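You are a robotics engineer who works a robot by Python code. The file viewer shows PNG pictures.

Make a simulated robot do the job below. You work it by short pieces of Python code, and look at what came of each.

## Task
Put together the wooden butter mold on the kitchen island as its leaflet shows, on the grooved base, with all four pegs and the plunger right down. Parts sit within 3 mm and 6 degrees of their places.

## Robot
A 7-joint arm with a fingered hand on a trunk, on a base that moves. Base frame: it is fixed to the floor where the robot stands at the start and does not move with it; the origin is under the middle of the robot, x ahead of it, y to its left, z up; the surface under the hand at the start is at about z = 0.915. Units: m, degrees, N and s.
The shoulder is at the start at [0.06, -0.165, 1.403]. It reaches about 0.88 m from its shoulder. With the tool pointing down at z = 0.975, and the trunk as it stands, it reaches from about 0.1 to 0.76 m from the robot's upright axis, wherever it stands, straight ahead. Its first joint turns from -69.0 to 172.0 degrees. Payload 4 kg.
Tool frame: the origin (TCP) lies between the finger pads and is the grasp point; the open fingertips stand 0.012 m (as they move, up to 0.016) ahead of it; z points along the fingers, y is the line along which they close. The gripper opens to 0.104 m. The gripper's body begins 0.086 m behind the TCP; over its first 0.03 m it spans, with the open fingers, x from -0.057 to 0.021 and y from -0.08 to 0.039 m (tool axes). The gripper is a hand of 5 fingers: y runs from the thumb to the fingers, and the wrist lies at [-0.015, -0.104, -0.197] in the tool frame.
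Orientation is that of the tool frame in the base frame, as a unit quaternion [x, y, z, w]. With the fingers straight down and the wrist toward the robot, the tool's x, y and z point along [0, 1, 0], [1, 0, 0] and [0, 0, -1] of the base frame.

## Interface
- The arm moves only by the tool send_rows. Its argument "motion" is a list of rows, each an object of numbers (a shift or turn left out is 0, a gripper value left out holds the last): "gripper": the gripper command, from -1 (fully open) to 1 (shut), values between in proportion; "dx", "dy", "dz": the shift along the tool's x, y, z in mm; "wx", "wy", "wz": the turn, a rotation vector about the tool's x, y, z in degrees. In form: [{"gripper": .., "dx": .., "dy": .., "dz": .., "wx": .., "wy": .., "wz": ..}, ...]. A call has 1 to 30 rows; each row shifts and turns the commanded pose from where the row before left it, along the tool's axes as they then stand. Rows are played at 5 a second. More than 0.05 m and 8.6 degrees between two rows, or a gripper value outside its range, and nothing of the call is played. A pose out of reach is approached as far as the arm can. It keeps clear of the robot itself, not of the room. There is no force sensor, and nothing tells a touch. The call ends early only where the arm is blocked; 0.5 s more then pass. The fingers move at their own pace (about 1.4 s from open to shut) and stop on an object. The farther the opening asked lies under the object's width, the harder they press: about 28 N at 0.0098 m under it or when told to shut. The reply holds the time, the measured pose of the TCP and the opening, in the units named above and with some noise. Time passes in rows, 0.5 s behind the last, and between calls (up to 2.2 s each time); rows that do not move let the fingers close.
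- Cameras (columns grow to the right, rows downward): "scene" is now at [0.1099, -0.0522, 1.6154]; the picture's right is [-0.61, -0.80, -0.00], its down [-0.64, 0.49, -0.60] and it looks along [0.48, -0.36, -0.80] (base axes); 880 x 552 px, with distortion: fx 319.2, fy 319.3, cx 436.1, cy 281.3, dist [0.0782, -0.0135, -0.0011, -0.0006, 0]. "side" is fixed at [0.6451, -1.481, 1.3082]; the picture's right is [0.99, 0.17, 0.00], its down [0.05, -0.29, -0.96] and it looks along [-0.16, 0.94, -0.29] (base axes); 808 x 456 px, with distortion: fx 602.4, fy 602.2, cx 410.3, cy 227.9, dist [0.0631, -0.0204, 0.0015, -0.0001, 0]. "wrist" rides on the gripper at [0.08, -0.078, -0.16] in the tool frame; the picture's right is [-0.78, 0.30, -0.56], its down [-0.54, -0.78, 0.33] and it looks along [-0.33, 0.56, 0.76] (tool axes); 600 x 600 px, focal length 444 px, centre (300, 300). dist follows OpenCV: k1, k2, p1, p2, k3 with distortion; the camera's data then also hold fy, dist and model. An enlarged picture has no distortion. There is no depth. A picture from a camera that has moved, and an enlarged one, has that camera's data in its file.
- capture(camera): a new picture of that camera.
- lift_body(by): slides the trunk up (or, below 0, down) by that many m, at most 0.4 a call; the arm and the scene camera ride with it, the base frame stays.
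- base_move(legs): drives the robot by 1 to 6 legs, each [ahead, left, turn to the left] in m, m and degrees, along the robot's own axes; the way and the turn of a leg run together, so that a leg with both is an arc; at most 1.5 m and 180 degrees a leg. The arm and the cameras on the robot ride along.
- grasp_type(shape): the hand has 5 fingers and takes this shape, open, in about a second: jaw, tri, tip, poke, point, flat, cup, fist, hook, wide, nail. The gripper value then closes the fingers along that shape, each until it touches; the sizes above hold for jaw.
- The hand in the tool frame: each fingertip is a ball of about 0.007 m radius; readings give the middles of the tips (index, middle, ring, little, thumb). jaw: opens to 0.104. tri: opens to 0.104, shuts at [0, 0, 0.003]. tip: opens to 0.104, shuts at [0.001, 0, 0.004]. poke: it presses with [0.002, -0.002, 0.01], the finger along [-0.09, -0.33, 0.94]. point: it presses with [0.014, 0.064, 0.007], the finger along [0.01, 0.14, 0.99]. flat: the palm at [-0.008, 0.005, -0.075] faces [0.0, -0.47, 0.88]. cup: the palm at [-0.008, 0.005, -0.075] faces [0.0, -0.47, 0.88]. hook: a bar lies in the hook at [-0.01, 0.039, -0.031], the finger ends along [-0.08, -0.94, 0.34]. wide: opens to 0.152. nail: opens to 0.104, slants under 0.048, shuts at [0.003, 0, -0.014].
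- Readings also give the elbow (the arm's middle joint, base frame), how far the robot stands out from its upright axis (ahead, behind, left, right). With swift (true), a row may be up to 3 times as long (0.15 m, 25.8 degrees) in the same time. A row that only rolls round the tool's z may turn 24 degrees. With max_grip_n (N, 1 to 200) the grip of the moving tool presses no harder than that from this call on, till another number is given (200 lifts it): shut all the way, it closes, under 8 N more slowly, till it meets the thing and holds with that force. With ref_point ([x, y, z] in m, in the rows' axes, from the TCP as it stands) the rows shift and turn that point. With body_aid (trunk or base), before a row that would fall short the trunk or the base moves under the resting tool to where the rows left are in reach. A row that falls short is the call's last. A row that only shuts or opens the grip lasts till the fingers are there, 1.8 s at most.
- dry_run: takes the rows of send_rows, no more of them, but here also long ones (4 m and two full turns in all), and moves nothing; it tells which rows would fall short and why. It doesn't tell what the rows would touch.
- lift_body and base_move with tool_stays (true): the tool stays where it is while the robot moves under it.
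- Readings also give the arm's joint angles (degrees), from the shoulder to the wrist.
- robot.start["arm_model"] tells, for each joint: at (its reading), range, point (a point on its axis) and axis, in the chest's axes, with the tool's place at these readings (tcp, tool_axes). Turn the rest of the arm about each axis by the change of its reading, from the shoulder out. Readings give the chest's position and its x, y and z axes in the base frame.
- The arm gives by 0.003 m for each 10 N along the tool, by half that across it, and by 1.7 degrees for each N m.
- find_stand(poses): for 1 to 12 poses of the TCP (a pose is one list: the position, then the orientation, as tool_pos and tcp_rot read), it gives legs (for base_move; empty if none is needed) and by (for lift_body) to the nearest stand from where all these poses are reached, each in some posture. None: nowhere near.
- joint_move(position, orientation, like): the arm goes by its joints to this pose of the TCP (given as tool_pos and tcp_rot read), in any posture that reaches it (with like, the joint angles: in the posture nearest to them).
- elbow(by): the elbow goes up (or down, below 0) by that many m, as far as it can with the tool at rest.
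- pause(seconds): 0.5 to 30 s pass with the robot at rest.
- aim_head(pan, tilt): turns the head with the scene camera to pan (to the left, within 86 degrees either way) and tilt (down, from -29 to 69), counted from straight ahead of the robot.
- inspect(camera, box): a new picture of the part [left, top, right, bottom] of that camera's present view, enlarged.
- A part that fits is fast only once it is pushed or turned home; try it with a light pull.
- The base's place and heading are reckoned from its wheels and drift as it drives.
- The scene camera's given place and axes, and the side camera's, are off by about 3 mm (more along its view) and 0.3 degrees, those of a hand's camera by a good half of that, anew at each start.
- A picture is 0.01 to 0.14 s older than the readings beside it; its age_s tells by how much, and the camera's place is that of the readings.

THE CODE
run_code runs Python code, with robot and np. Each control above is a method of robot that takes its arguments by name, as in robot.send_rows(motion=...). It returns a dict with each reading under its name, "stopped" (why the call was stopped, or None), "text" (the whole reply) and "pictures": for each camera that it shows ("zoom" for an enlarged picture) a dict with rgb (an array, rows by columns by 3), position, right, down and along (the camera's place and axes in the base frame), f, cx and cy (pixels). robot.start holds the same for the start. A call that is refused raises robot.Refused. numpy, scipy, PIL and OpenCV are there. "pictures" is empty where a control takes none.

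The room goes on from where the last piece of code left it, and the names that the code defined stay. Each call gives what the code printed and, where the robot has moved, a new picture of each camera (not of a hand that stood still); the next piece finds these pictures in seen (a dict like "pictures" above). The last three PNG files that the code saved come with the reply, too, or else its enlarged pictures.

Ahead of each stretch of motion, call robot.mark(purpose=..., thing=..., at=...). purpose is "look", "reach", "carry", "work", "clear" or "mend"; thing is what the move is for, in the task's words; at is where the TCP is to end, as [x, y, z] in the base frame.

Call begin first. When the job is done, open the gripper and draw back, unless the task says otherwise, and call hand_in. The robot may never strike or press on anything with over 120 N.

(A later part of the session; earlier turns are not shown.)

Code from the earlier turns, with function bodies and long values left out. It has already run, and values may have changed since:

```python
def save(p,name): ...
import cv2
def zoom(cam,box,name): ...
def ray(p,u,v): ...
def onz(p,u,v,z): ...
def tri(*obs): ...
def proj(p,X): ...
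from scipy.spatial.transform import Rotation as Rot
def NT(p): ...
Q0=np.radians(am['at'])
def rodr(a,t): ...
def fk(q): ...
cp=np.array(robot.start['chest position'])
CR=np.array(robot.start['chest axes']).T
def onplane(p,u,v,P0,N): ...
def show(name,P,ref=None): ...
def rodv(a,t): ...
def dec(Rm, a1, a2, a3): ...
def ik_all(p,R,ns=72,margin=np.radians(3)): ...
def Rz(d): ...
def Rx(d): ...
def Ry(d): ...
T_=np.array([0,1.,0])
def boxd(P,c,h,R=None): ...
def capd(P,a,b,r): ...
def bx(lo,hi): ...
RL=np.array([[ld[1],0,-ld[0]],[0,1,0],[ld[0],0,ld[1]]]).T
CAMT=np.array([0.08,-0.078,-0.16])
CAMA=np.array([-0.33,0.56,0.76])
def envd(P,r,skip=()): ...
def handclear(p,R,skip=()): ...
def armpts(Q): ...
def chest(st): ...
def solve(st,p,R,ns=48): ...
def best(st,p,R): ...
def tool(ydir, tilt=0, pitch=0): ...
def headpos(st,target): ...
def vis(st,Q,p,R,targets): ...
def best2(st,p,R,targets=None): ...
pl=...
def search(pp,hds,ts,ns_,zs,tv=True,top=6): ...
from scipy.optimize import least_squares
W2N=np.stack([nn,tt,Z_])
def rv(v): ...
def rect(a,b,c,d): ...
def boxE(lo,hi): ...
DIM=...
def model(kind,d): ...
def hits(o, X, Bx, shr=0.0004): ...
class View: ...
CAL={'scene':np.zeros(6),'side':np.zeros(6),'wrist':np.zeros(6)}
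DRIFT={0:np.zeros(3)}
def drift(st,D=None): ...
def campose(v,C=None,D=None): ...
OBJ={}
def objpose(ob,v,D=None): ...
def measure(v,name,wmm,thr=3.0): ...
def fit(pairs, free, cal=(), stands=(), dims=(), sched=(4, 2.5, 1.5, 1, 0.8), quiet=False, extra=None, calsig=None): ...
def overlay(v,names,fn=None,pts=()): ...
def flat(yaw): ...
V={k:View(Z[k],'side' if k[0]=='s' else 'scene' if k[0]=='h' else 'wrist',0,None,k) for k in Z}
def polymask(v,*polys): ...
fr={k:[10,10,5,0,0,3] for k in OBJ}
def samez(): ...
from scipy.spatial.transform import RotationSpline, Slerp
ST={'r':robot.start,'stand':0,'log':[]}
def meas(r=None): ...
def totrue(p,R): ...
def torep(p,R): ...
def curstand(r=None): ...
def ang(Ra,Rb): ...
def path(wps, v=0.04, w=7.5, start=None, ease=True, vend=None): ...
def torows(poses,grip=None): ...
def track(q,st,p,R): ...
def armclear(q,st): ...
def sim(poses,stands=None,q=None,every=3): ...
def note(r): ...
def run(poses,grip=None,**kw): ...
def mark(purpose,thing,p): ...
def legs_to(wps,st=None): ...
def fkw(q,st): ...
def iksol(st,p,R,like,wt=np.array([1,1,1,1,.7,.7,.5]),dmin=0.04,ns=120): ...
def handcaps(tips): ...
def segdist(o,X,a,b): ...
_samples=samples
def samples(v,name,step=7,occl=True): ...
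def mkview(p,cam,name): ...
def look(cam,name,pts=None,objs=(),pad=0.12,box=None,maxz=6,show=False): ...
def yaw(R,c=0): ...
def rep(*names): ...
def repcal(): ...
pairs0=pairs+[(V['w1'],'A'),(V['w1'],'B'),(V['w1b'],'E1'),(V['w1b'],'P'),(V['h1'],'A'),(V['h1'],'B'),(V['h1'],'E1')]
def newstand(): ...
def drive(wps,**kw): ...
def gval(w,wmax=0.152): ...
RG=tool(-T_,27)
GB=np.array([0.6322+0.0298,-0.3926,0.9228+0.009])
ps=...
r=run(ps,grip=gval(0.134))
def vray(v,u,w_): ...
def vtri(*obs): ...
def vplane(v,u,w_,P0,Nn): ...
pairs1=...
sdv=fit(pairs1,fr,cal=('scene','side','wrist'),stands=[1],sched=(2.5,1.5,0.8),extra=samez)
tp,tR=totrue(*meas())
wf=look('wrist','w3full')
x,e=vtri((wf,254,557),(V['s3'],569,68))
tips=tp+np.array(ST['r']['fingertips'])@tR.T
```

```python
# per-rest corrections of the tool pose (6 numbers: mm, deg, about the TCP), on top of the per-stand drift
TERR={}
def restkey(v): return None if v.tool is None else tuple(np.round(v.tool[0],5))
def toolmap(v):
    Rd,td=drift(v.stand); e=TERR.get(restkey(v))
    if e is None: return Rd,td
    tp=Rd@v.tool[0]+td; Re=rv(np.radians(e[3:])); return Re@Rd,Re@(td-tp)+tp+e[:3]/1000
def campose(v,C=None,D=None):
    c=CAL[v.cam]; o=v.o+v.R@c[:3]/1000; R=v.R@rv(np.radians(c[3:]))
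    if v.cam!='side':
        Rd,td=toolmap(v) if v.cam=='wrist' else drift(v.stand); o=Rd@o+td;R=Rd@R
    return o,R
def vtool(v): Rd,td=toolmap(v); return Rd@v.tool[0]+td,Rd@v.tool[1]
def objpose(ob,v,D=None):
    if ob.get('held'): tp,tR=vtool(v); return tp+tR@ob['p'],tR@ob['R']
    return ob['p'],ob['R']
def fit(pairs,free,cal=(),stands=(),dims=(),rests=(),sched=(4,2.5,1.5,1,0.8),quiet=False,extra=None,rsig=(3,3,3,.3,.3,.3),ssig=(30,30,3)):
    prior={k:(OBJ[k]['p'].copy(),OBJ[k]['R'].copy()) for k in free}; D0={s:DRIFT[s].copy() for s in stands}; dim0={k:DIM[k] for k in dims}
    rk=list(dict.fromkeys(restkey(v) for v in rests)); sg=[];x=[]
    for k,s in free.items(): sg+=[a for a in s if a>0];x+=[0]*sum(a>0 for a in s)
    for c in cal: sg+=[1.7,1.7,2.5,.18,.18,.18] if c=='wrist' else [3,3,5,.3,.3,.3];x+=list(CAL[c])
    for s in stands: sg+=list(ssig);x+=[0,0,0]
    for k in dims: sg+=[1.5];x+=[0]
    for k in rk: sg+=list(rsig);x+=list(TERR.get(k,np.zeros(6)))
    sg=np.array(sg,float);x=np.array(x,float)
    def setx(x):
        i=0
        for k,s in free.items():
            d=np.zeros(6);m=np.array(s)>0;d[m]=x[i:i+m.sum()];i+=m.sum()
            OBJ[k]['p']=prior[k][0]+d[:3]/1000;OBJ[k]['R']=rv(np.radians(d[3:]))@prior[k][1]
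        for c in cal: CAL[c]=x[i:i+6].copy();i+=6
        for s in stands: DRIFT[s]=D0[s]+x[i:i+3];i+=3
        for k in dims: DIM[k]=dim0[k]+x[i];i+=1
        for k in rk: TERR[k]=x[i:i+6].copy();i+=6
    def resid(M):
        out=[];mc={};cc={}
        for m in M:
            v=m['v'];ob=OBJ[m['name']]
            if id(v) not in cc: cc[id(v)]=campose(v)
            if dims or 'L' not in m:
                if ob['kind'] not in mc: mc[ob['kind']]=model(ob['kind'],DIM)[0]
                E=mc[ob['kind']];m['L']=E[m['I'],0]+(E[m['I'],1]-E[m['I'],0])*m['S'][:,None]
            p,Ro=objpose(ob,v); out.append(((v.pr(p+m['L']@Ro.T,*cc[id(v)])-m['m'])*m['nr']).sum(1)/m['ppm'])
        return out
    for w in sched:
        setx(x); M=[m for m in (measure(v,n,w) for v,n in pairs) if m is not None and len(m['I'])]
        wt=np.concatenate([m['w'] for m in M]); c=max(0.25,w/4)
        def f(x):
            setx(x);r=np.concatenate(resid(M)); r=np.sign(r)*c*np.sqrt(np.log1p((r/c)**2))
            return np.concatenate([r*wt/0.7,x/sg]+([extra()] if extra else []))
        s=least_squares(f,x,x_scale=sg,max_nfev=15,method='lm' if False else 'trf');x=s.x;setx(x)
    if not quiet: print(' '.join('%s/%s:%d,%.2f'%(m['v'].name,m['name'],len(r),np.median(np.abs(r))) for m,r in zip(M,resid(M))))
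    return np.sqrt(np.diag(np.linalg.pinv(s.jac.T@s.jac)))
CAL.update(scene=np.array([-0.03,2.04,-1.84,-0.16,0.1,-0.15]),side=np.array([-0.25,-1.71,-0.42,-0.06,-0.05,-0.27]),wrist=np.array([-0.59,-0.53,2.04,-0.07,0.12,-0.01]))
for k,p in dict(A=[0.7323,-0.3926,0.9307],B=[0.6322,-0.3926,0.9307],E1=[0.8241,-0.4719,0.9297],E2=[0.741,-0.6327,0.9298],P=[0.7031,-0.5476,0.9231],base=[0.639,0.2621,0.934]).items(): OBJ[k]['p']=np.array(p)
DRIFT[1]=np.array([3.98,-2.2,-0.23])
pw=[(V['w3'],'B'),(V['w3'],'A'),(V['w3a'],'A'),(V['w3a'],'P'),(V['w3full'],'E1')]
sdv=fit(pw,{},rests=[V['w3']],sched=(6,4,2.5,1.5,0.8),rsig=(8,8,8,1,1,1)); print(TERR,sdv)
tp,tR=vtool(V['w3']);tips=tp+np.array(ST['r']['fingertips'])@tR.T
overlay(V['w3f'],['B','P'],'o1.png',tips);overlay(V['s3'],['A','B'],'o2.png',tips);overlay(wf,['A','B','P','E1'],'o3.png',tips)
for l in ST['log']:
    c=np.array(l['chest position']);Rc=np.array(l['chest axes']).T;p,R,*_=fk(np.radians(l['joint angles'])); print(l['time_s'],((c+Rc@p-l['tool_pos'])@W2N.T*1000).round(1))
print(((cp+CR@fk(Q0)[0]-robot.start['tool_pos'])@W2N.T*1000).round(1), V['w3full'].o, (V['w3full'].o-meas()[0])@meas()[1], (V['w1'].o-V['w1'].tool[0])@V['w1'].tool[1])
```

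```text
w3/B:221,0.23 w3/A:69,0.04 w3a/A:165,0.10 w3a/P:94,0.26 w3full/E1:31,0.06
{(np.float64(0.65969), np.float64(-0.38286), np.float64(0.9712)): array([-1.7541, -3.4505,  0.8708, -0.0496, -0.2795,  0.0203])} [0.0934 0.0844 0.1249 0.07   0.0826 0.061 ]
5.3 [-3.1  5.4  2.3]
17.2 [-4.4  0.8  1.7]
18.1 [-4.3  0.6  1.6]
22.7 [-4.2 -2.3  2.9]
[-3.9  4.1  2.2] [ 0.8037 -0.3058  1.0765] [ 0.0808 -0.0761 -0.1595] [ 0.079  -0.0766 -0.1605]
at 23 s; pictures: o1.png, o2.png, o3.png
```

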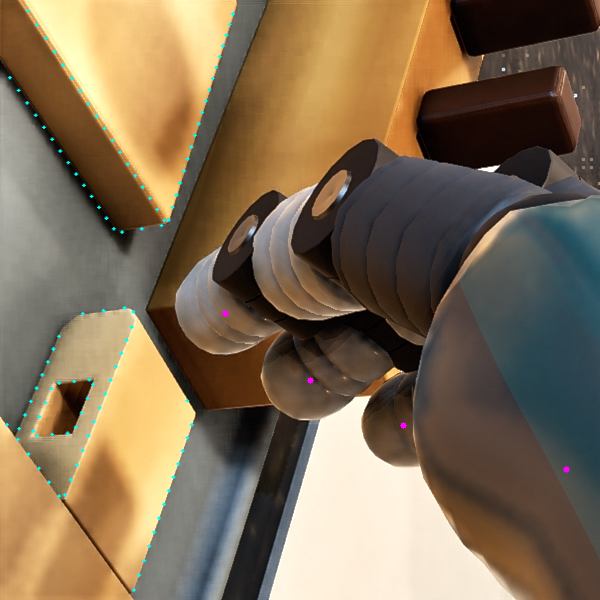

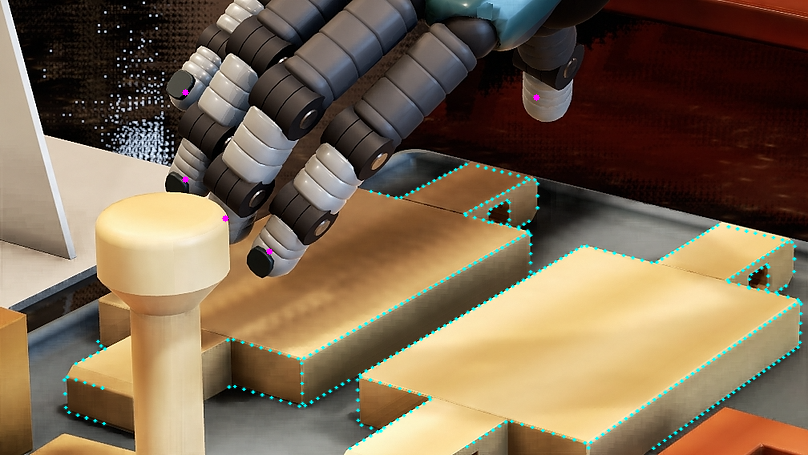

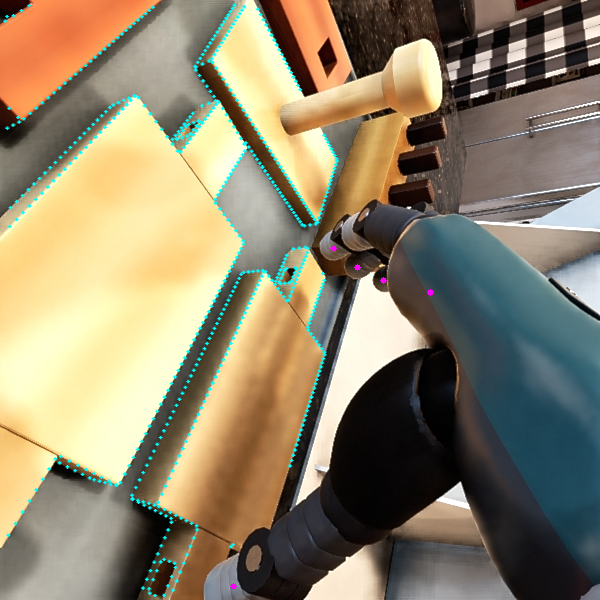

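```python
MS=[]
def mountsample(p,r):
    tp=np.array(r['tool_pos']);tR=Rot.from_quat(r['tcp_rot']).as_matrix();M=np.stack([p['right'],p['down'],p['along']],1)
    MS.append(((np.array(p['position'])-tp)@tR,tR.T@M))
mountsample(robot.start['pictures']['wrist'],robot.start)
for k in ('w1','w2','w3'): v=V[k]; MS.append(((v.o-v.tool[0])@v.tool[1],v.tool[1].T@v.R))
print(np.array([m[0] for m in MS])*1000)
MP=np.mean([m[0] for m in MS],0); MR=Rot.from_matrix([m[1] for m in MS]).mean().as_matrix()
def meas(r=None):
    # tool pose as reckoned from the hand camera's given place (less noisy than tool_pos)
    p=robot.capture(camera='wrist')['pictures']['wrist']; M=W2N@np.stack([p['right'],p['down'],p['along']],1);U,_,Vt=np.linalg.svd(M);R=U@Vt@MR.T
    return W2N@np.array(p['position'])-R@MP,R
def totrue(p,R): Rd,td=ST['map']; return Rd@p+td,Rd@R
def curstand(r=None):
    r=r or ST['r']; x,y,h=r['robot x, y, heading']; Rd,td=drift(ST['stand']); p=Rd@W2N@np.array([x,y,0])+td; R=Rd@W2N@Rz(h)
    return (p[0],p[1],np.degrees(np.arctan2(R[1,0],R[0,0])),r['chest position'][2])
def sync(v): ST['map']=toolmap(v); ST['cmd']=vtool(v); print('sync',ST['cmd'][0],'terr',TERR.get(restkey(v),np.zeros(6)).round(2))
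def torows(poses,grip=None):
    p0,R0=ST['cmd'];rows=[]
    for i,(p,R) in enumerate(poses):
        d=R0.T@(p-p0)*1000; wv=np.degrees(Rot.from_matrix(R0.T@R).as_rotvec())
        row=dict(zip(('dx','dy','dz','wx','wy','wz'),[round(float(a),3) for a in (*d,*wv)]))
        g=grip[i] if isinstance(grip,(list,np.ndarray)) else grip
        if g is not None: row['gripper']=float(g)
        rows.append(row);p0,R0=p,R
    return rows
_path=path
def path(wps,start=None,**kw): return _path(wps,start=start or ST['cmd'],**kw)
def note(r):
    ST['r']=r; ST['log'].append({k:v for k,v in r.items() if k!='pictures'}); ST['meas']=meas()
    mountsample(robot.capture(camera='wrist')['pictures']['wrist'],r)
    p,R=totrue(*ST['meas']); pc,Rc=ST['cmd']; a=armclear(np.radians(r['joint angles']),curstand())
    print('t',r['time_s'],'stop',r['stopped'],'tcp',p,'err mm',((p-pc)*1000).round(1),'deg',np.degrees(Rot.from_matrix(R@Rc.T).as_rotvec()).round(2),'w',r['gripper_width'])
    print('   q',r['joint angles'],'arm %.3f %s'%a[:2],'elbow',a[2].round(3),'stand',np.round(curstand(),3))
    extra=[l for l in r['text'].split('\n') if l.split(':')[0] not in ('time_s','tool_pos','tcp_rot','gripper_width','shape','fingertips','joint angles','elbow','trunk travel left (down, up)','robot x, y, heading','stands out','chest position','chest axes','head pan, tilt',"joints allow a turn about the tool's z of")]
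    if extra: print('   ',extra)
def run(poses,grip=None,**kw):
    for i in range(0,len(poses),30):
        ps=poses[i:i+30]; g=grip[i:i+30] if isinstance(grip,(list,np.ndarray)) else grip
        r=robot.send_rows(motion=torows(ps,g),**kw); ST['cmd']=ps[-1]; note(r)
        if r['stopped']: ST['cmd']=totrue(*ST['meas']); return r
    return r
def mark(purpose,thing,p): Rd,td=ST['map']; robot.mark(purpose=purpose,thing=thing,at=[round(float(a),4) for a in W2N.T@(Rd.T@(np.array(p)-td))])
def mkview(p,cam,name):
    v=View(p,cam,ST['stand'],ST['meas'],name); r=ST['r']; v.tips=r['fingertips']
    P,rr,_=armpts(np.radians(r['joint angles'])[None]); v.arm=((np.array(r['chest position'])+P[0]@np.array(r['chest axes']))@W2N.T,rr); V[name]=v
    if restkey(v) not in TERR:
        Rd,td=drift(v.stand); tp,tR=totrue(*v.tool); TERR[restkey(v)]=np.r_[(tp-Rd@v.tool[0]-td)*1000,np.degrees(Rot.from_matrix(tR@(Rd@v.tool[1]).T).as_rotvec())]
    return v
def drive(wps,**kw):
    L,S=legs_to(wps); print('legs',L); r=robot.base_move(legs=L,**kw); ST['r']=r; newstand(); ST['map']=drift(ST['stand']); ST['cmd']=totrue(*meas()); note(r); return r
def samples(v,name,step=7,occl=True):
    I,S,uv,nr=_samples(v,name,step,occl)
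    if v.tool is None or not len(I): return I,S,uv,nr
    ob=OBJ[name];E,_=model(ob['kind'],DIM);o,R=campose(v);p,Ro=objpose(ob,v);X=p+(E[I,0]+(E[I,1]-E[I,0])*S[:,None])@Ro.T
    Rd,td=drift(v.stand);tp,tR=vtool(v);ol=(o-tp)@tR;Xl=(X-tp)@tR;ok=np.ones(len(I),bool)
    for a,b,r in handcaps(v.tips): ok&=segdist(ol,Xl,a,b)>r
    if v.cam!='wrist':
        ok&=segdist(ol,Xl,CAMT,CAMT-0.02*CAMA)>0.033
        for P,r in zip(*v.arm): ok&=segdist(o,X,Rd@P+td,Rd@P+td)>r
        c=np.array([0.429,-0.525,1.0485]); ok&=~hits((o-c)@RL,(X-c)@RL,[(-np.array([0.004,0.213,0.157]),np.array([0.004,0.213,0.157]))],0)
        ok&=~hits(o,X,np.array([[[0.482,-0.16,1.163],[0.95,0.085,1.189]],[[0.482,-0.16,0.915],[0.95,0.085,0.966]]]),0)
    return I[ok],S[ok],uv[ok],nr[ok]
ST['map']=toolmap(V['w3']); ST['meas']=meas()
va=look('wrist','w3m'); sync(va)
RG=tool(-T_,25); GB=np.array([0.6322+0.0308,-0.3926,0.9228+0.0095])
mark('reach','side board',GB)
r=run(path([(GB+[0,0,0.012],RG),(GB,RG)],v=0.012),grip=gval(0.134))
look('wrist','w4',objs=['B']);look('wrist','w4a',objs=['A','P'])
fit([(V['w4'],'B'),(V['w4'],'A'),(V['w4a'],'A'),(V['w4a'],'P')],{},rests=[V['w4']],sched=(3,2,1.2,0.8)); tp,tR=vtool(V['w4']); print('true',tp,(tp-GB)*1000)
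tips=tp+np.array(ST['r']['fingertips'])@tR.T; print(((tips-OBJ['B']['p'])*1000).round(1))
overlay(V['w4'],['A','B'],'o1.png',tips); overlay(look('side','s4',pts=[GB+[0,0,0.05],GB+[-0.06,0,-0.02],GB+[0.06,0,-0.02]]),['B'],'o2.png',tips)
```

```text
[[  79.0249  -76.7751 -158.9971]
 [  79.0282  -76.5634 -160.4994]
 [  79.3475  -77.5377 -158.7901]
 [  80.7522  -76.0724 -159.5078]]
sync [ 0.6627 -0.3913  0.9718] terr [-1.75 -3.45  0.87 -0.05 -0.28  0.02]
t 24.1 stop None tcp [ 0.6639 -0.3933  0.9305] err mm [ 0.9 -0.7 -1.8] deg [-0.13  0.02  0.01] w 0.1344
   q [21.6, 94.0, -104.1, 71.9, -52.0, 62.0, -55.6] arm 0.079 shelfU elbow [ 0.592 -0.323  1.405] stand [ 0.087 -0.376 90.004  1.403]
w4/B:120,0.14 w4/A:69,0.04 w4a/A:208,0.08 w4a/P:76,0.27
true [ 0.6633 -0.3923  0.9307] [ 0.3189  0.2538 -1.5789]
[[ 39.5 -72.7   3.8]
 [ 23.6 -73.3  10.2]
 [ 10.3 -74.8  19.5]
 [  4.9 -68.4  43.2]
 [ 33.3  74.1   6.3]]
at 24 s; pictures: scene, wrist, side, o1.png, o2.png
```

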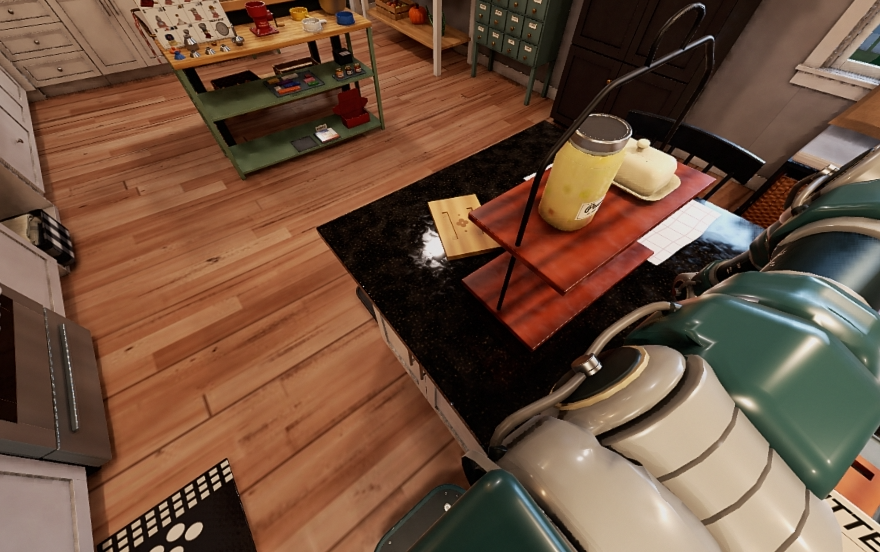

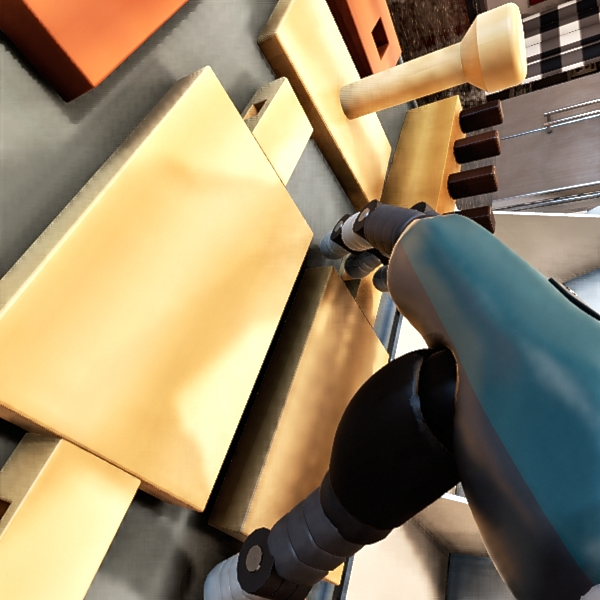

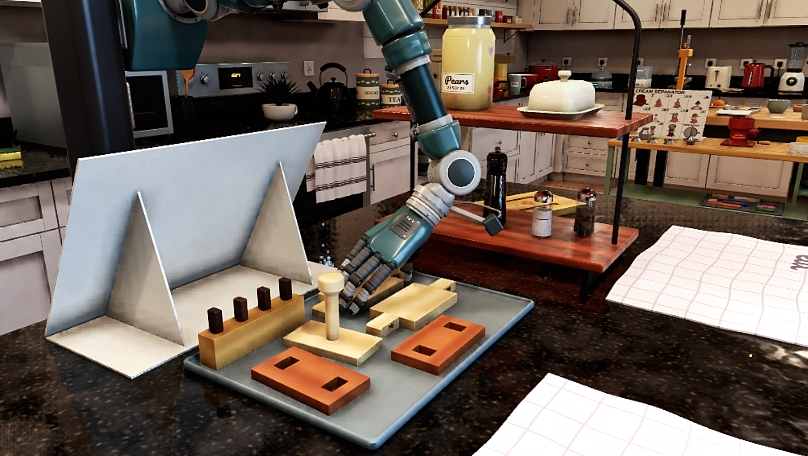

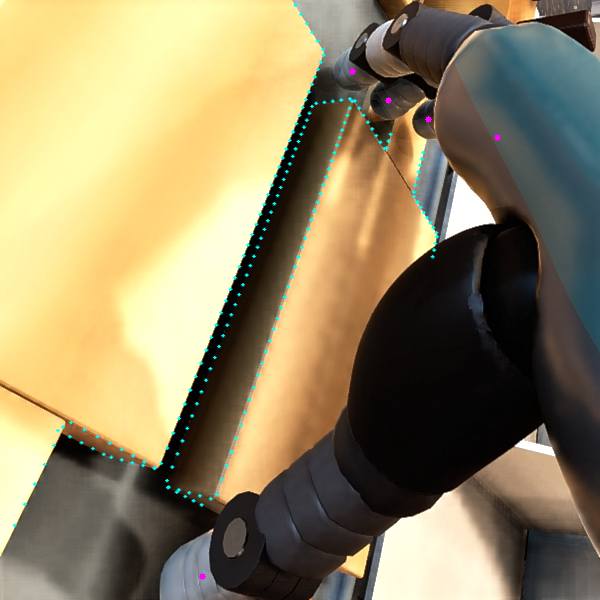

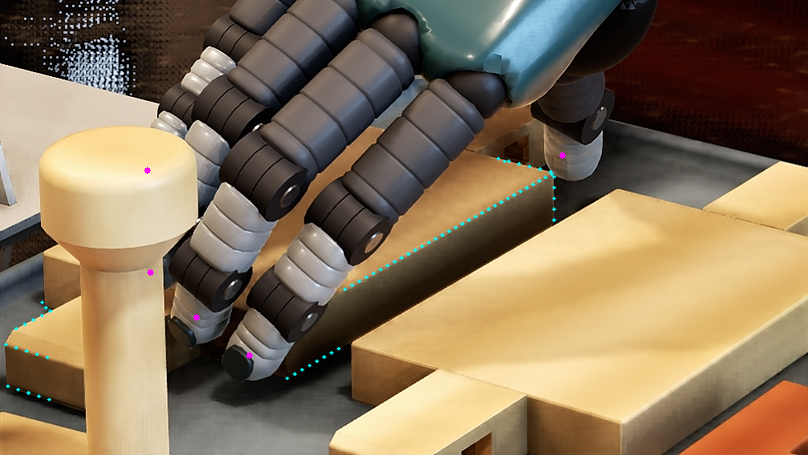

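```python
sync(V['w4'])
r=run([(GB,RG)]*5,grip=[gval(0.126),gval(0.118),gval(0.108),gval(0.108),gval(0.108)]); print(r['fingertips'])
look('side','s5',pts=[GB+[0,0,0.05],GB+[-0.06,0,-0.02],GB+[0.06,0,-0.02]],show=True); look('wrist','w5',objs=['B'],show=True)
```

```text
sync [ 0.6633 -0.3923  0.9307] terr [-2.13 -2.55  1.08  0.01 -0.19  0.01]
t 25.9 stop None tcp [ 0.6634 -0.391   0.9337] err mm [0.4 1.6 1.4] deg [ 0.1  -0.   -0.06] w 0.1192
   q [21.6, 94.6, -103.9, 72.5, -52.2, 62.0, -55.5] arm 0.079 shelfU elbow [ 0.592 -0.324  1.409] stand [ 0.087 -0.376 90.004  1.403]
[[0.0067, 0.0669, -0.0023], [-0.0113, 0.0672, -0.0002], [-0.0275, 0.0621, -0.0009], [-0.0432, 0.0589, -0.0203], [-0.0003, -0.0624, -0.0003]]
at 26 s; pictures: scene, wrist, side, s5.png, w5.png
```

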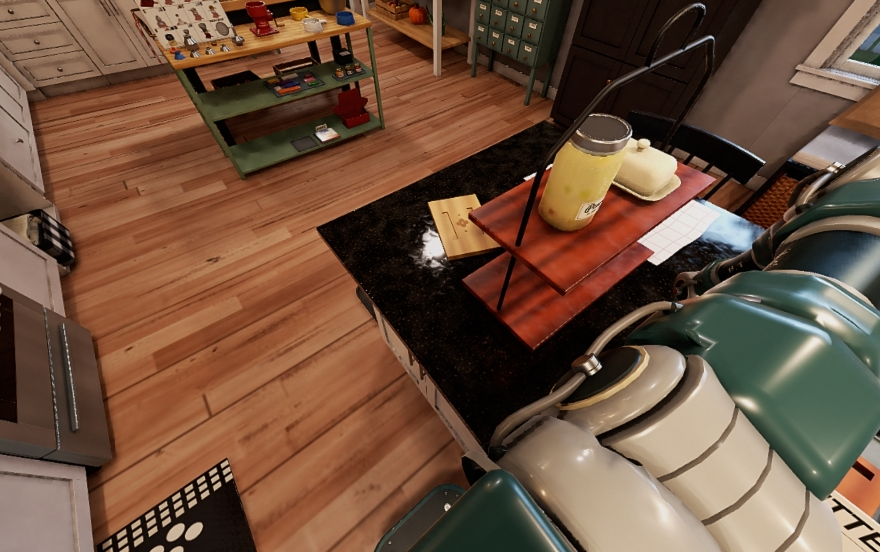

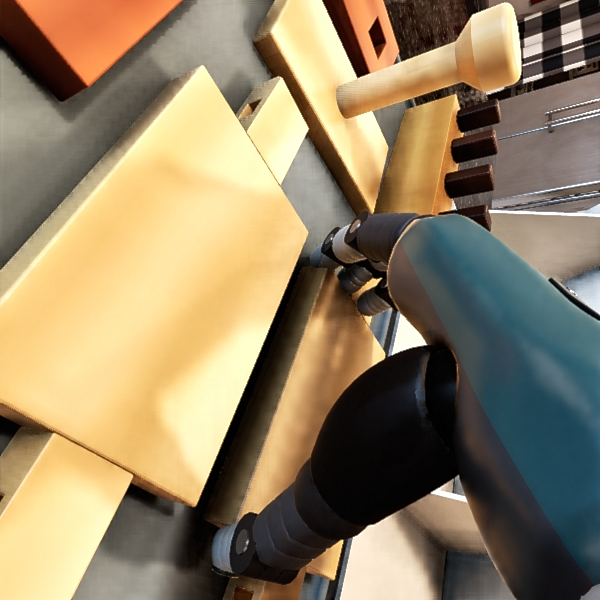

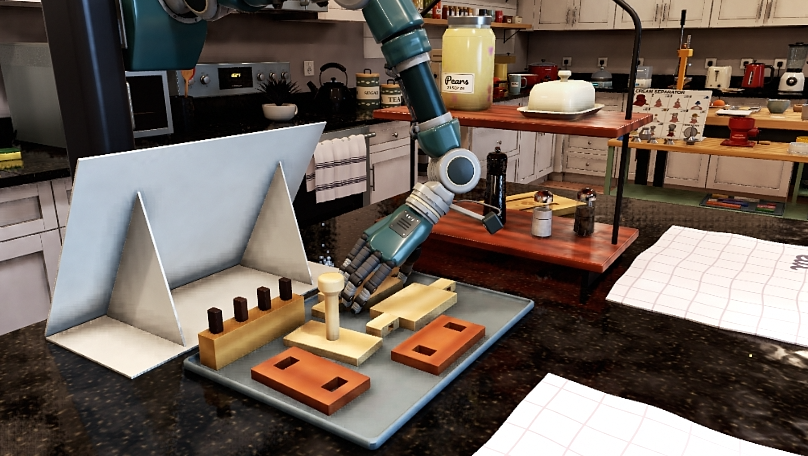

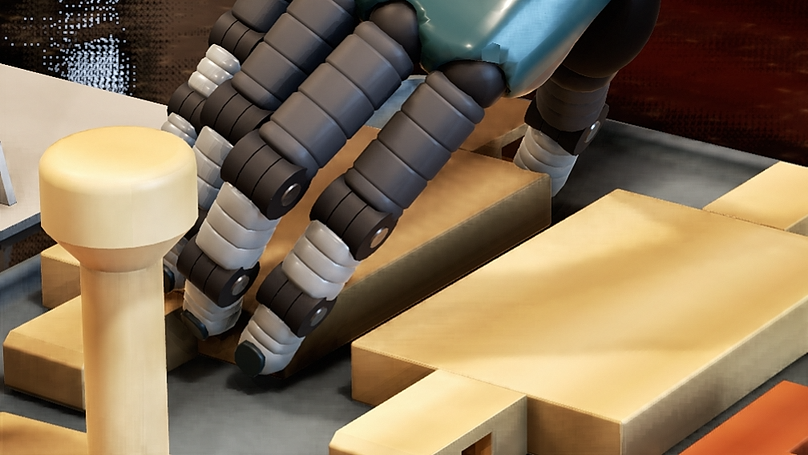

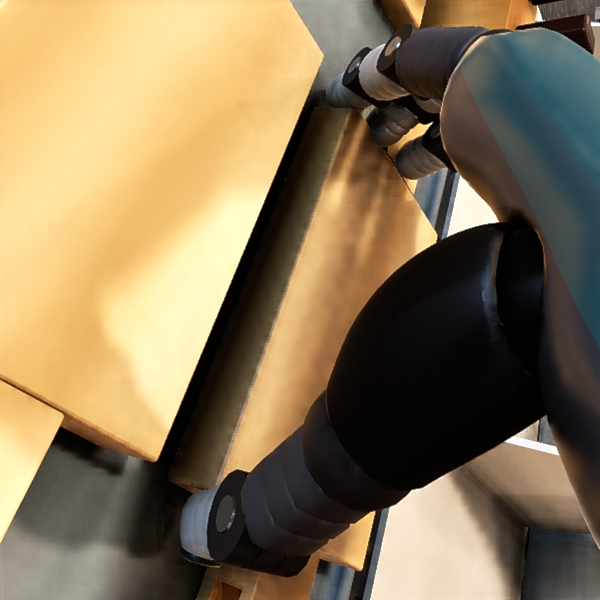

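```python
def hold(name,v):
    tp,tR=vtool(v);o=OBJ[name]; o['p']=tR.T@(o['p']-tp);o['R']=tR.T@o['R'];o['held']=True
def release(name,v):
    o=OBJ[name];o['p'],o['R']=objpose(o,v);o['held']=False
def heldrep(name,v):
    p,R=objpose(OBJ[name],v); print(name,'in tool',(OBJ[name]['p']*1000).round(1),'world',p,'X',R[:,0],'Z',R[:,2]); return p,R
look('wrist','w5a',objs=['A','P'])
fit([(V['w5a'],'A'),(V['w5a'],'P'),(V['w5'],'A'),(V['w5'],'B'),(V['s5'],'B')],{'B':[3,3,1,1,1,2]},rests=[V['w5']],sched=(3,2,1.2,0.8)); print(vtool(V['w5'])[0]); rep('B')
hold('B',V['w5']); heldrep('B',V['w5']); ST['map']=toolmap(V['w5']); ST['cmd']=vtool(V['w5'])
mark('carry','side board',GB+[0,0,0.05])
r=run(path([(ST['cmd'][0]+[0,0,0.05],RG)],v=0.015)); print(r['fingertips'])
look('side','s6',objs=['B'],show=True); look('wrist','w6',objs=['B'],show=True);look('wrist','w6a',objs=['A','P'])
```

```text
w5a/A:204,0.08 w5a/P:79,0.29 w5/A:70,0.07 w5/B:98,0.14 s5/B:58,0.08
[ 0.6627 -0.3915  0.9334]
B [ 0.6316 -0.3927  0.9304] yaw 89.99
B in tool [-26.9   1.3  15.9] world [ 0.6316 -0.3927  0.9304] X [0.0002 1.     0.0003] Z [ 1.     -0.0002 -0.007 ]
t 27.4 stop None tcp [ 0.6625 -0.392   0.983 ] err mm [-0.1 -0.5 -0.4] deg [ 0.04 -0.25 -0.07] w 0.0943
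   q [25.7, 102.8, -103.0, 79.7, -57.1, 65.7, -52.9] arm 0.071 shelfU elbow [ 0.588 -0.345  1.453] stand [ 0.086 -0.376 90.004  1.404]
[[0.0055, 0.0523, 0.0037], [-0.0113, 0.064, 0.0024], [-0.0267, 0.0457, 0.0], [-0.0426, 0.048, -0.014], [-0.0002, -0.0569, 0.0016]]
at 27 s; pictures: scene, wrist, side, s6.png, w6.png
```

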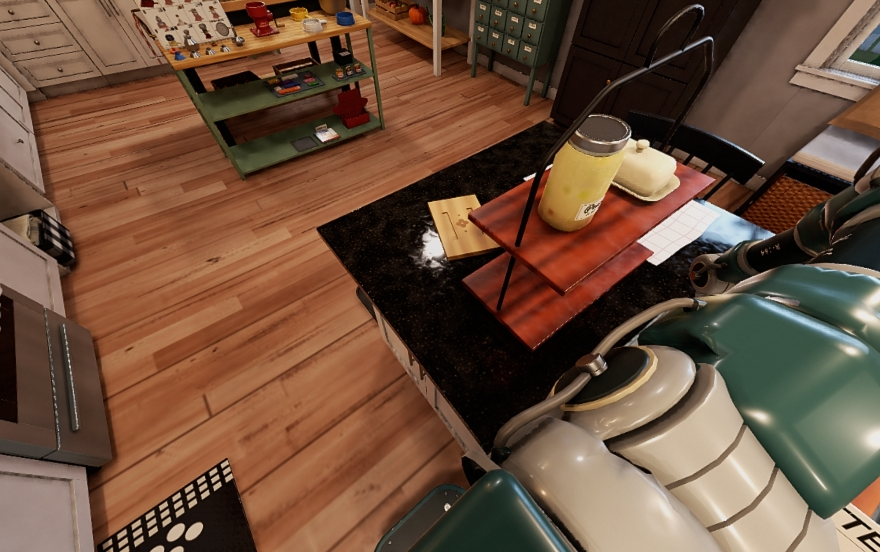

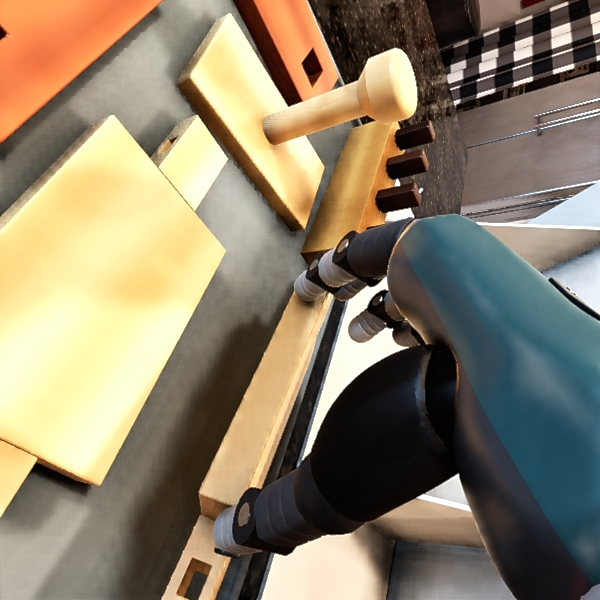

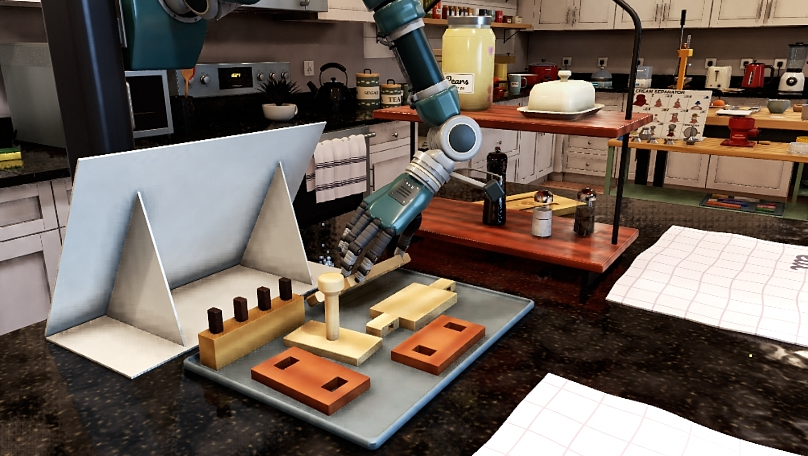

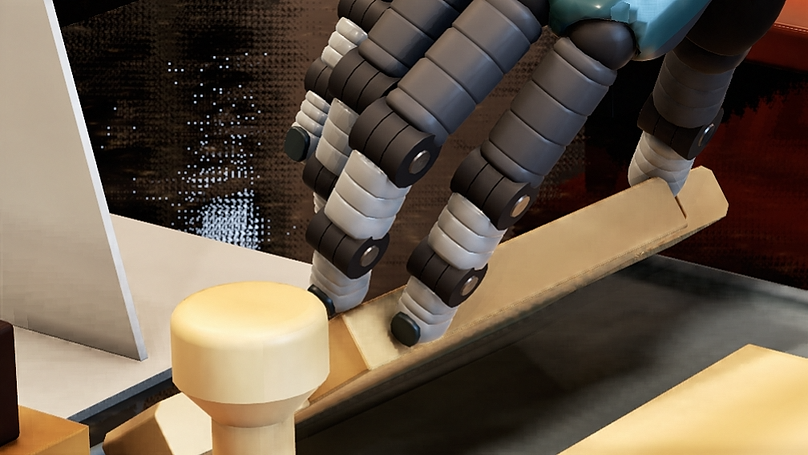

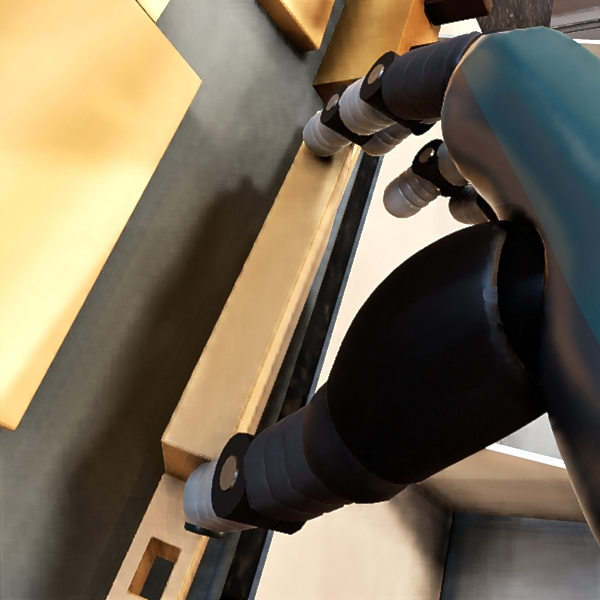

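```python
release('B',V['w5'])
OBJ['B']['R']=Ry(-36)@flat(90); OBJ['B']['p']=np.array([0.636,-0.393,0.953])
polymask(V['s6'],[(168,320),(200,280),(330,290),(330,380),(297,410),(297,455),(205,455),(168,380)])
fit([(V['w6a'],'A'),(V['w6a'],'P'),(V['w6'],'A')],{},rests=[V['w6']],sched=(3,2,1))
fit([(V['w6'],'B'),(V['s6'],'B')],{'B':[10,10,10,6,15,6]},sched=(8,6,4,2.5,1.5,1)); 
p,R=heldrep('B',V['w6']); tp,tR=vtool(V['w6']); tips=tp+np.array(ST['r']['fingertips'])@tR.T; print(((tips-p)@R*1000).round(1)); print('tilt',np.degrees(np.arcsin(R[2,2])))
print('corners z',[(p+R@np.array([x,y,-0.04])).round(4) for x in (-.06,.06) for y in (-.008,.008)])
overlay(V['w6'],['B'],'o1.png',tips);overlay(V['s6'],['B'],'o2.png',tips)
```

```text
w6a/A:156,0.08 w6a/P:105,0.26 w6/A:53,0.03
w6/B:135,0.31 s6/B:123,0.25
B in tool [ 634.7 -395.5  955.4] world [ 0.6347 -0.3955  0.9554] X [0.1181 0.9929 0.0157] Z [ 0.8274 -0.1071  0.5513]
[[-44.8  -1.4  44.3]
 [-58.   12.9  37.9]
 [-41.2  28.2  29.9]
 [-44.2  48.9  33.7]
 [ 63.2  10.   31.4]]
tilt 33.45749314379003
corners z [array([ 0.5989, -0.4512,  0.9257]), array([ 0.5901, -0.4504,  0.9391]), array([ 0.6131, -0.3321,  0.9276]), array([ 0.6043, -0.3312,  0.941 ])]
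at 27 s; pictures: o1.png, o2.png
```

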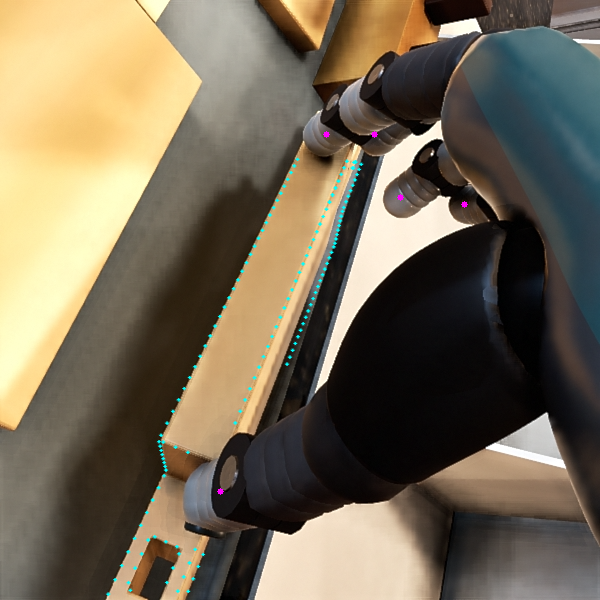

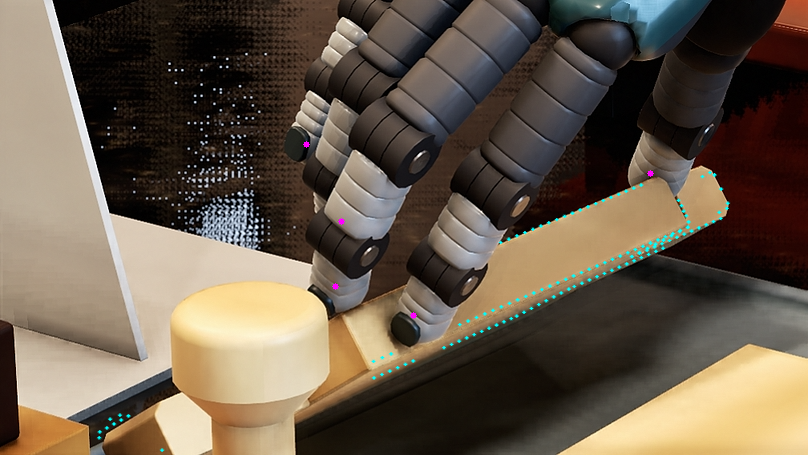

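```python
sync(V['w6']); p0,R0=ST['cmd']
tgt=(np.array([p0[0]+0.008,p0[1],0.9405]),Rz(5)@R0)
mark('mend','side board',tgt[0])
ps=path([tgt],v=0.012)
r=run(ps+[tgt]*3,grip=[None]*len(ps)+[gval(0.125),gval(0.14),gval(0.14)]); print(r['fingertips'])
OBJ['B']['R']=flat(86); OBJ['B']['p']=np.array([0.632,-0.395,0.9307])
look('side','s7',objs=['B']); look('wrist','w7',objs=['B']);look('wrist','w7a',objs=['A','P'])
polymask(V['s7'],[(168,320),(200,280),(330,290),(330,380),(297,410),(297,455),(205,455),(168,380)]); V['s7'].mask[:]=False
fit([(V['w7a'],'A'),(V['w7a'],'P'),(V['w7'],'A')],{},rests=[V['w7']],sched=(3,2,1))
fit([(V['w7'],'B'),(V['s7'],'B')],{'B':[10,10,0,0,0,6]},sched=(8,6,4,2.5,1.5,1)); rep('B')
overlay(V['w7'],['B','A'],'o1.png');overlay(V['s7'],['B','A'],'o2.png')
```

```text
sync [ 0.6635 -0.3925  0.9835] terr [-2.11 -3.64  1.25 -0.06 -0.22  0.03]
t 30.5 stop None tcp [ 0.6704 -0.3937  0.9398] err mm [-1.1 -1.2 -0.7] deg [-0.22  0.17 -0.17] w 0.1397
   q [24.4, 95.5, -104.8, 73.7, -57.7, 62.2, -55.6] arm 0.071 shelfU elbow [ 0.592 -0.327  1.414] stand [ 0.086 -0.376 90.004  1.404]
[[0.0075, 0.0768, -0.0087], [-0.0103, 0.077, -0.0078], [-0.0263, 0.0767, -0.011], [-0.044, 0.0714, -0.0309], [0.0002, -0.0784, -0.0089]]
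w7a/A:210,0.08 w7a/P:72,0.29 w7/A:67,0.07
w7/B:140,0.12 s7/B:103,0.17
B [ 0.6407 -0.3917  0.9307] yaw 79.68
at 31 s; pictures: scene, wrist, side, o1.png, o2.png
```

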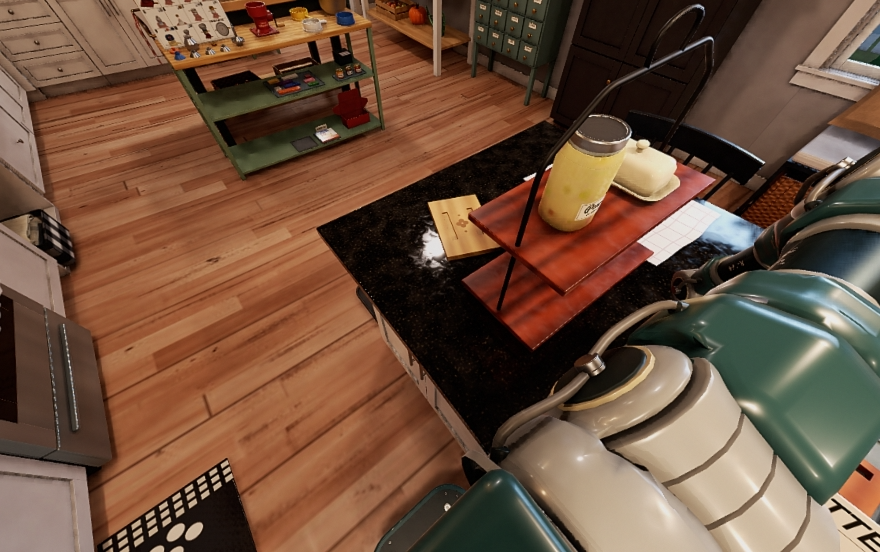

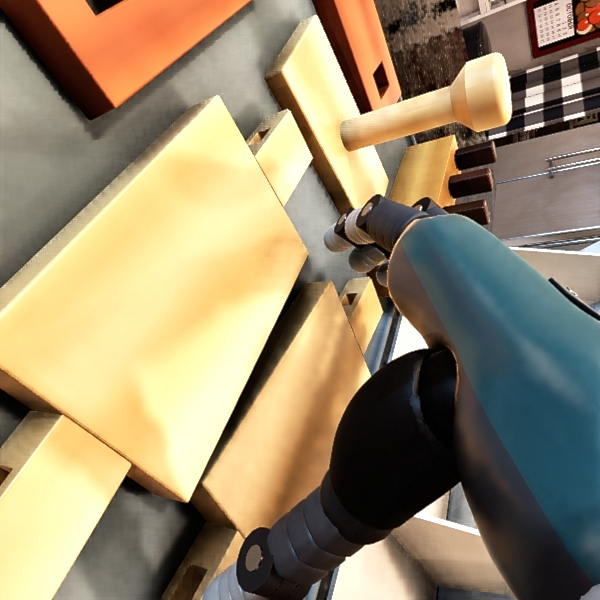

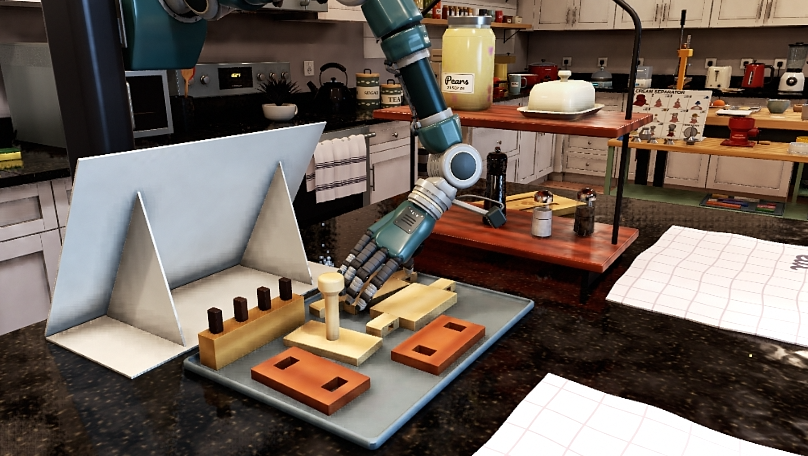

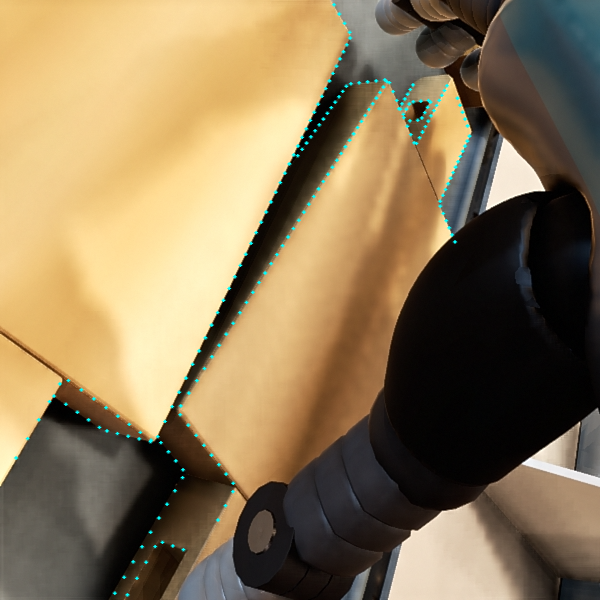

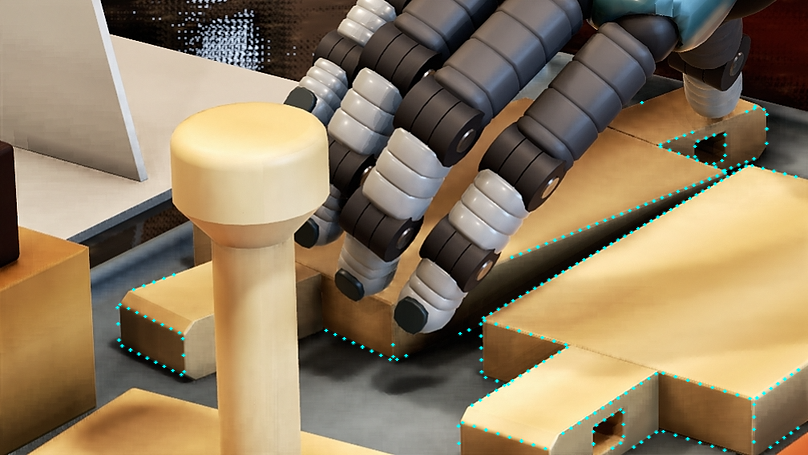

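```python
def loc(vw,a,vs,b):
    x,e=vtri((V[vw],*a),(V[vs],*b)); tp,tR=vtool(V[vw]); return ((x-tp)@tR*1000).round(1),e
print('open134 thumb IP',loc('w4',(235,537),'s4',(600,119)),V['w4'].tips[4])
print('closed thumb IP',loc('w5',(226,513),'s5',(593,136)),V['w5'].tips[4])
print('slipped thumb IP',loc('w6',(228,470),'s6',(709,137)),V['w6'].tips[4])
print('open134 DIP',loc('w4',(361,41),'s4',(309,323)),'PIP',loc('w4',(401,20),'s4',(374,243)),V['w4'].tips[0])
print('closed DIP',loc('w5',(353,66),'s5',(319,317)),'PIP',loc('w5',(393,46),'s5',(379,238)),V['w5'].tips[0])
print('slipped DIP',loc('w6',(332,102),'s6',(470,285)),'PIP',loc('w6',(375,73),'s6',(520,207)),V['w6'].tips[0])
print(np.array([m[0] for m in MS])*1000)
```

```text
open134 thumb IP (array([  7.6, -66.2, -29.6]), np.float64(0.09)) [-0.0007, -0.0738, -0.0067]
closed thumb IP (array([ 10.2, -63. , -23.3]), np.float64(0.66)) [-0.0003, -0.0624, -0.0003]
slipped thumb IP (array([ 11.4, -55.3, -20.3]), np.float64(0.48)) [-0.0002, -0.0569, 0.0016]
open134 DIP (array([ 15.2,  69.1, -23.6]), np.float64(0.17)) PIP (array([ 17.8,  59.2, -47.6]), np.float64(0.32)) [0.006, 0.073, -0.0069]
closed DIP (array([ 15.6,  62.9, -19.2]), np.float64(0.11)) PIP (array([ 17.7,  54.2, -43.2]), np.float64(0.3)) [0.0067, 0.0669, -0.0023]
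slipped DIP (array([ 15.5,  50.5, -13.2]), np.float64(0.23)) PIP (array([ 17.7,  46.4, -38. ]), np.float64(0.32)) [0.0055, 0.0523, 0.0037]
[[  79.0249  -76.7751 -158.9971]
 [  79.0282  -76.5634 -160.4994]
 [  79.3475  -77.5377 -158.7901]
 [  80.7522  -76.0724 -159.5078]
 [  81.2002  -77.955  -159.1305]
 [  80.1177  -78.3712 -159.8431]
 [  80.5217  -78.1683 -159.8573]
 [  81.004   -76.032  -159.2228]]
at 31 s; pictures: none, as the robot has not moved
```

```python
MP0,MR0=MP.copy(),MR.copy(); print(np.mean([m[0] for m in MS],0),MP)
sync(V['w7']); st0=curstand()
GA=(np.array([0.7323+0.04-0.010+0.0063,-0.3926,0.9228+0.0075]),tool(T_,3))
Q,D,S_,jm,el=solve(st0,*GA,24)
for q,d,e in zip(Q,D,el):
    if d>0.02: print(np.degrees(q).round(),d.round(3),e.round(2))
BC=OBJ['base']['p'].copy(); UU=OBJ['base']['R'][:,0].copy(); VV=-OBJ['base']['R'][:,1].copy()
pl['Sfar']=(BC+0.04*VV+[0,0,0.066],tool(UU,72)); pl['Snear']=(BC-0.04*VV+[0,0,0.066],tool(UU,72))
print(handclear(*pl['Sfar']),handclear(*pl['Snear']))
for hd in (0,30,60,90):
    print('hd',hd); search([pl['Sfar'],pl['Snear']],[hd],np.arange(-0.2,0.71,0.1),[0,0.1,0.2],[1.4],top=4)
```

```text
[ 0.0801 -0.0772 -0.1595] [ 0.0795 -0.0767 -0.1594]
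sync [ 0.6701 -0.3926  0.94  ] terr [-2.25 -2.59  1.41  0.01 -0.06  0.07]
[138.  99. 102.  49.  78.  71.  32.] 0.111 [ 0.58 -0.36  1.35]
[109. 102. 144.  49.  64.  65.  34.] 0.121 [ 0.58 -0.39  1.36]
[ 114.  135. -136.   49.  -41.   57.   74.] 0.035 [ 0.5  -0.52  1.3 ]
[ 138.   99.  102.   49. -102.  -71. -148.] 0.111 [ 0.58 -0.36  1.35]
[ 109.  102.  144.   49. -116.  -65. -146.] 0.121 [ 0.58 -0.39  1.36]
[ 114.  135. -136.   49.  139.  -57. -106.] 0.035 [ 0.5  -0.52  1.3 ]
[  -5.   80. -128.   49.   92.   77.   31.] 0.096 [ 0.58 -0.34  1.33]
[-42.  81. -78.  49.  78.  71.  32.] 0.111 [ 0.58 -0.36  1.35]
[  -5.   80. -128.   49.  -88.  -77. -149.] 0.096 [ 0.58 -0.34  1.33]
[ -42.   81.  -78.   49. -102.  -71. -148.] 0.111 [ 0.58 -0.36  1.35]
(np.float64(0.025410248980550026), 'counter') (np.float64(0.025410248980550026), 'counter')
hd 0
0.087 [0.1 0.7 0.  1.4] [  61   70 -114   76   78   39  -70] D0.101 V0.047 [0.27 0.22 1.33]
0.079 [0.  0.7 0.  1.4] [  63   56 -113   53   69   36  -53] D0.102 V0.039 [0.24 0.27 1.3 ]
0.074 [0.1 0.6 0.  1.4] [  69   66 -125   90  104   41  -96] D0.081 V0.034 [0.3  0.13 1.33]
0.065 [0.  0.6 0.  1.4] [  69   54 -120   70   99   34  -83] D0.094 V0.025 [0.26 0.17 1.31]
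hd 30
0.084 [ 0.02  0.7  30.    1.4 ] [-40  54  24  65   9  28 -26] D0.102 V0.044 [0.2  0.29 1.24]
0.070 [ 0.02  0.6  30.    1.4 ] [ 22  87 -89  83 104  52 -80] D0.091 V0.030 [0.34 0.2  1.37]
0.064 [-0.08  0.6  30.    1.4 ] [  55   77 -119   62  100   44  -66] D0.102 V0.024 [0.28 0.24 1.34]
0.063 [-0.08  0.7  30.    1.4 ] [  47   71 -127   37   95   54  -40] D0.102 V0.037 [0.29 0.36 1.3 ]
hd 60
0.085 [ 0.02  0.7  60.    1.4 ] [-34  24  95  50 -67  57   7] D0.102 V0.045 [0.25 0.44 1.15]
0.071 [ 0.02  0.6  60.    1.4 ] [-44  15  70  75 -48  31   8] D0.102 V0.032 [0.18 0.32 1.16]
0.069 [ 0.02 -0.2  60.    1.4 ] [ 37   9 -21  47 -59 -52  11] D0.055 V0.029 [ 0.35 -0.07  1.14]
0.066 [-0.08  0.6  60.    1.4 ] [-44  35  58  55 -22  29  -6] D0.102 V0.026 [0.18 0.31 1.2 ]
hd 90
0.072 [ 0.1 -0.2 90.   1.4] [  8  14  19  81 -60 -57  -3] D0.061 V0.032 [ 0.35 -0.08  1.08]
0.064 [ 0.  -0.2 90.   1.4] [  50   -1   93   67  -24    3 -107] D0.102 V0.024 [0.18 0.12 1.18]
0.059 [ 0.1 -0.1 90.   1.4] [-11  16  21  98 -53 -59  -1] D0.049 V0.019 [ 0.37 -0.08  1.08]
0.055 [-0.1 -0.2 90.   1.4] [  47   19   88   42   14    8 -140] D0.102 V0.015 [0.2  0.09 1.19]
at 31 s; pictures: none, as the robot has not moved
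```

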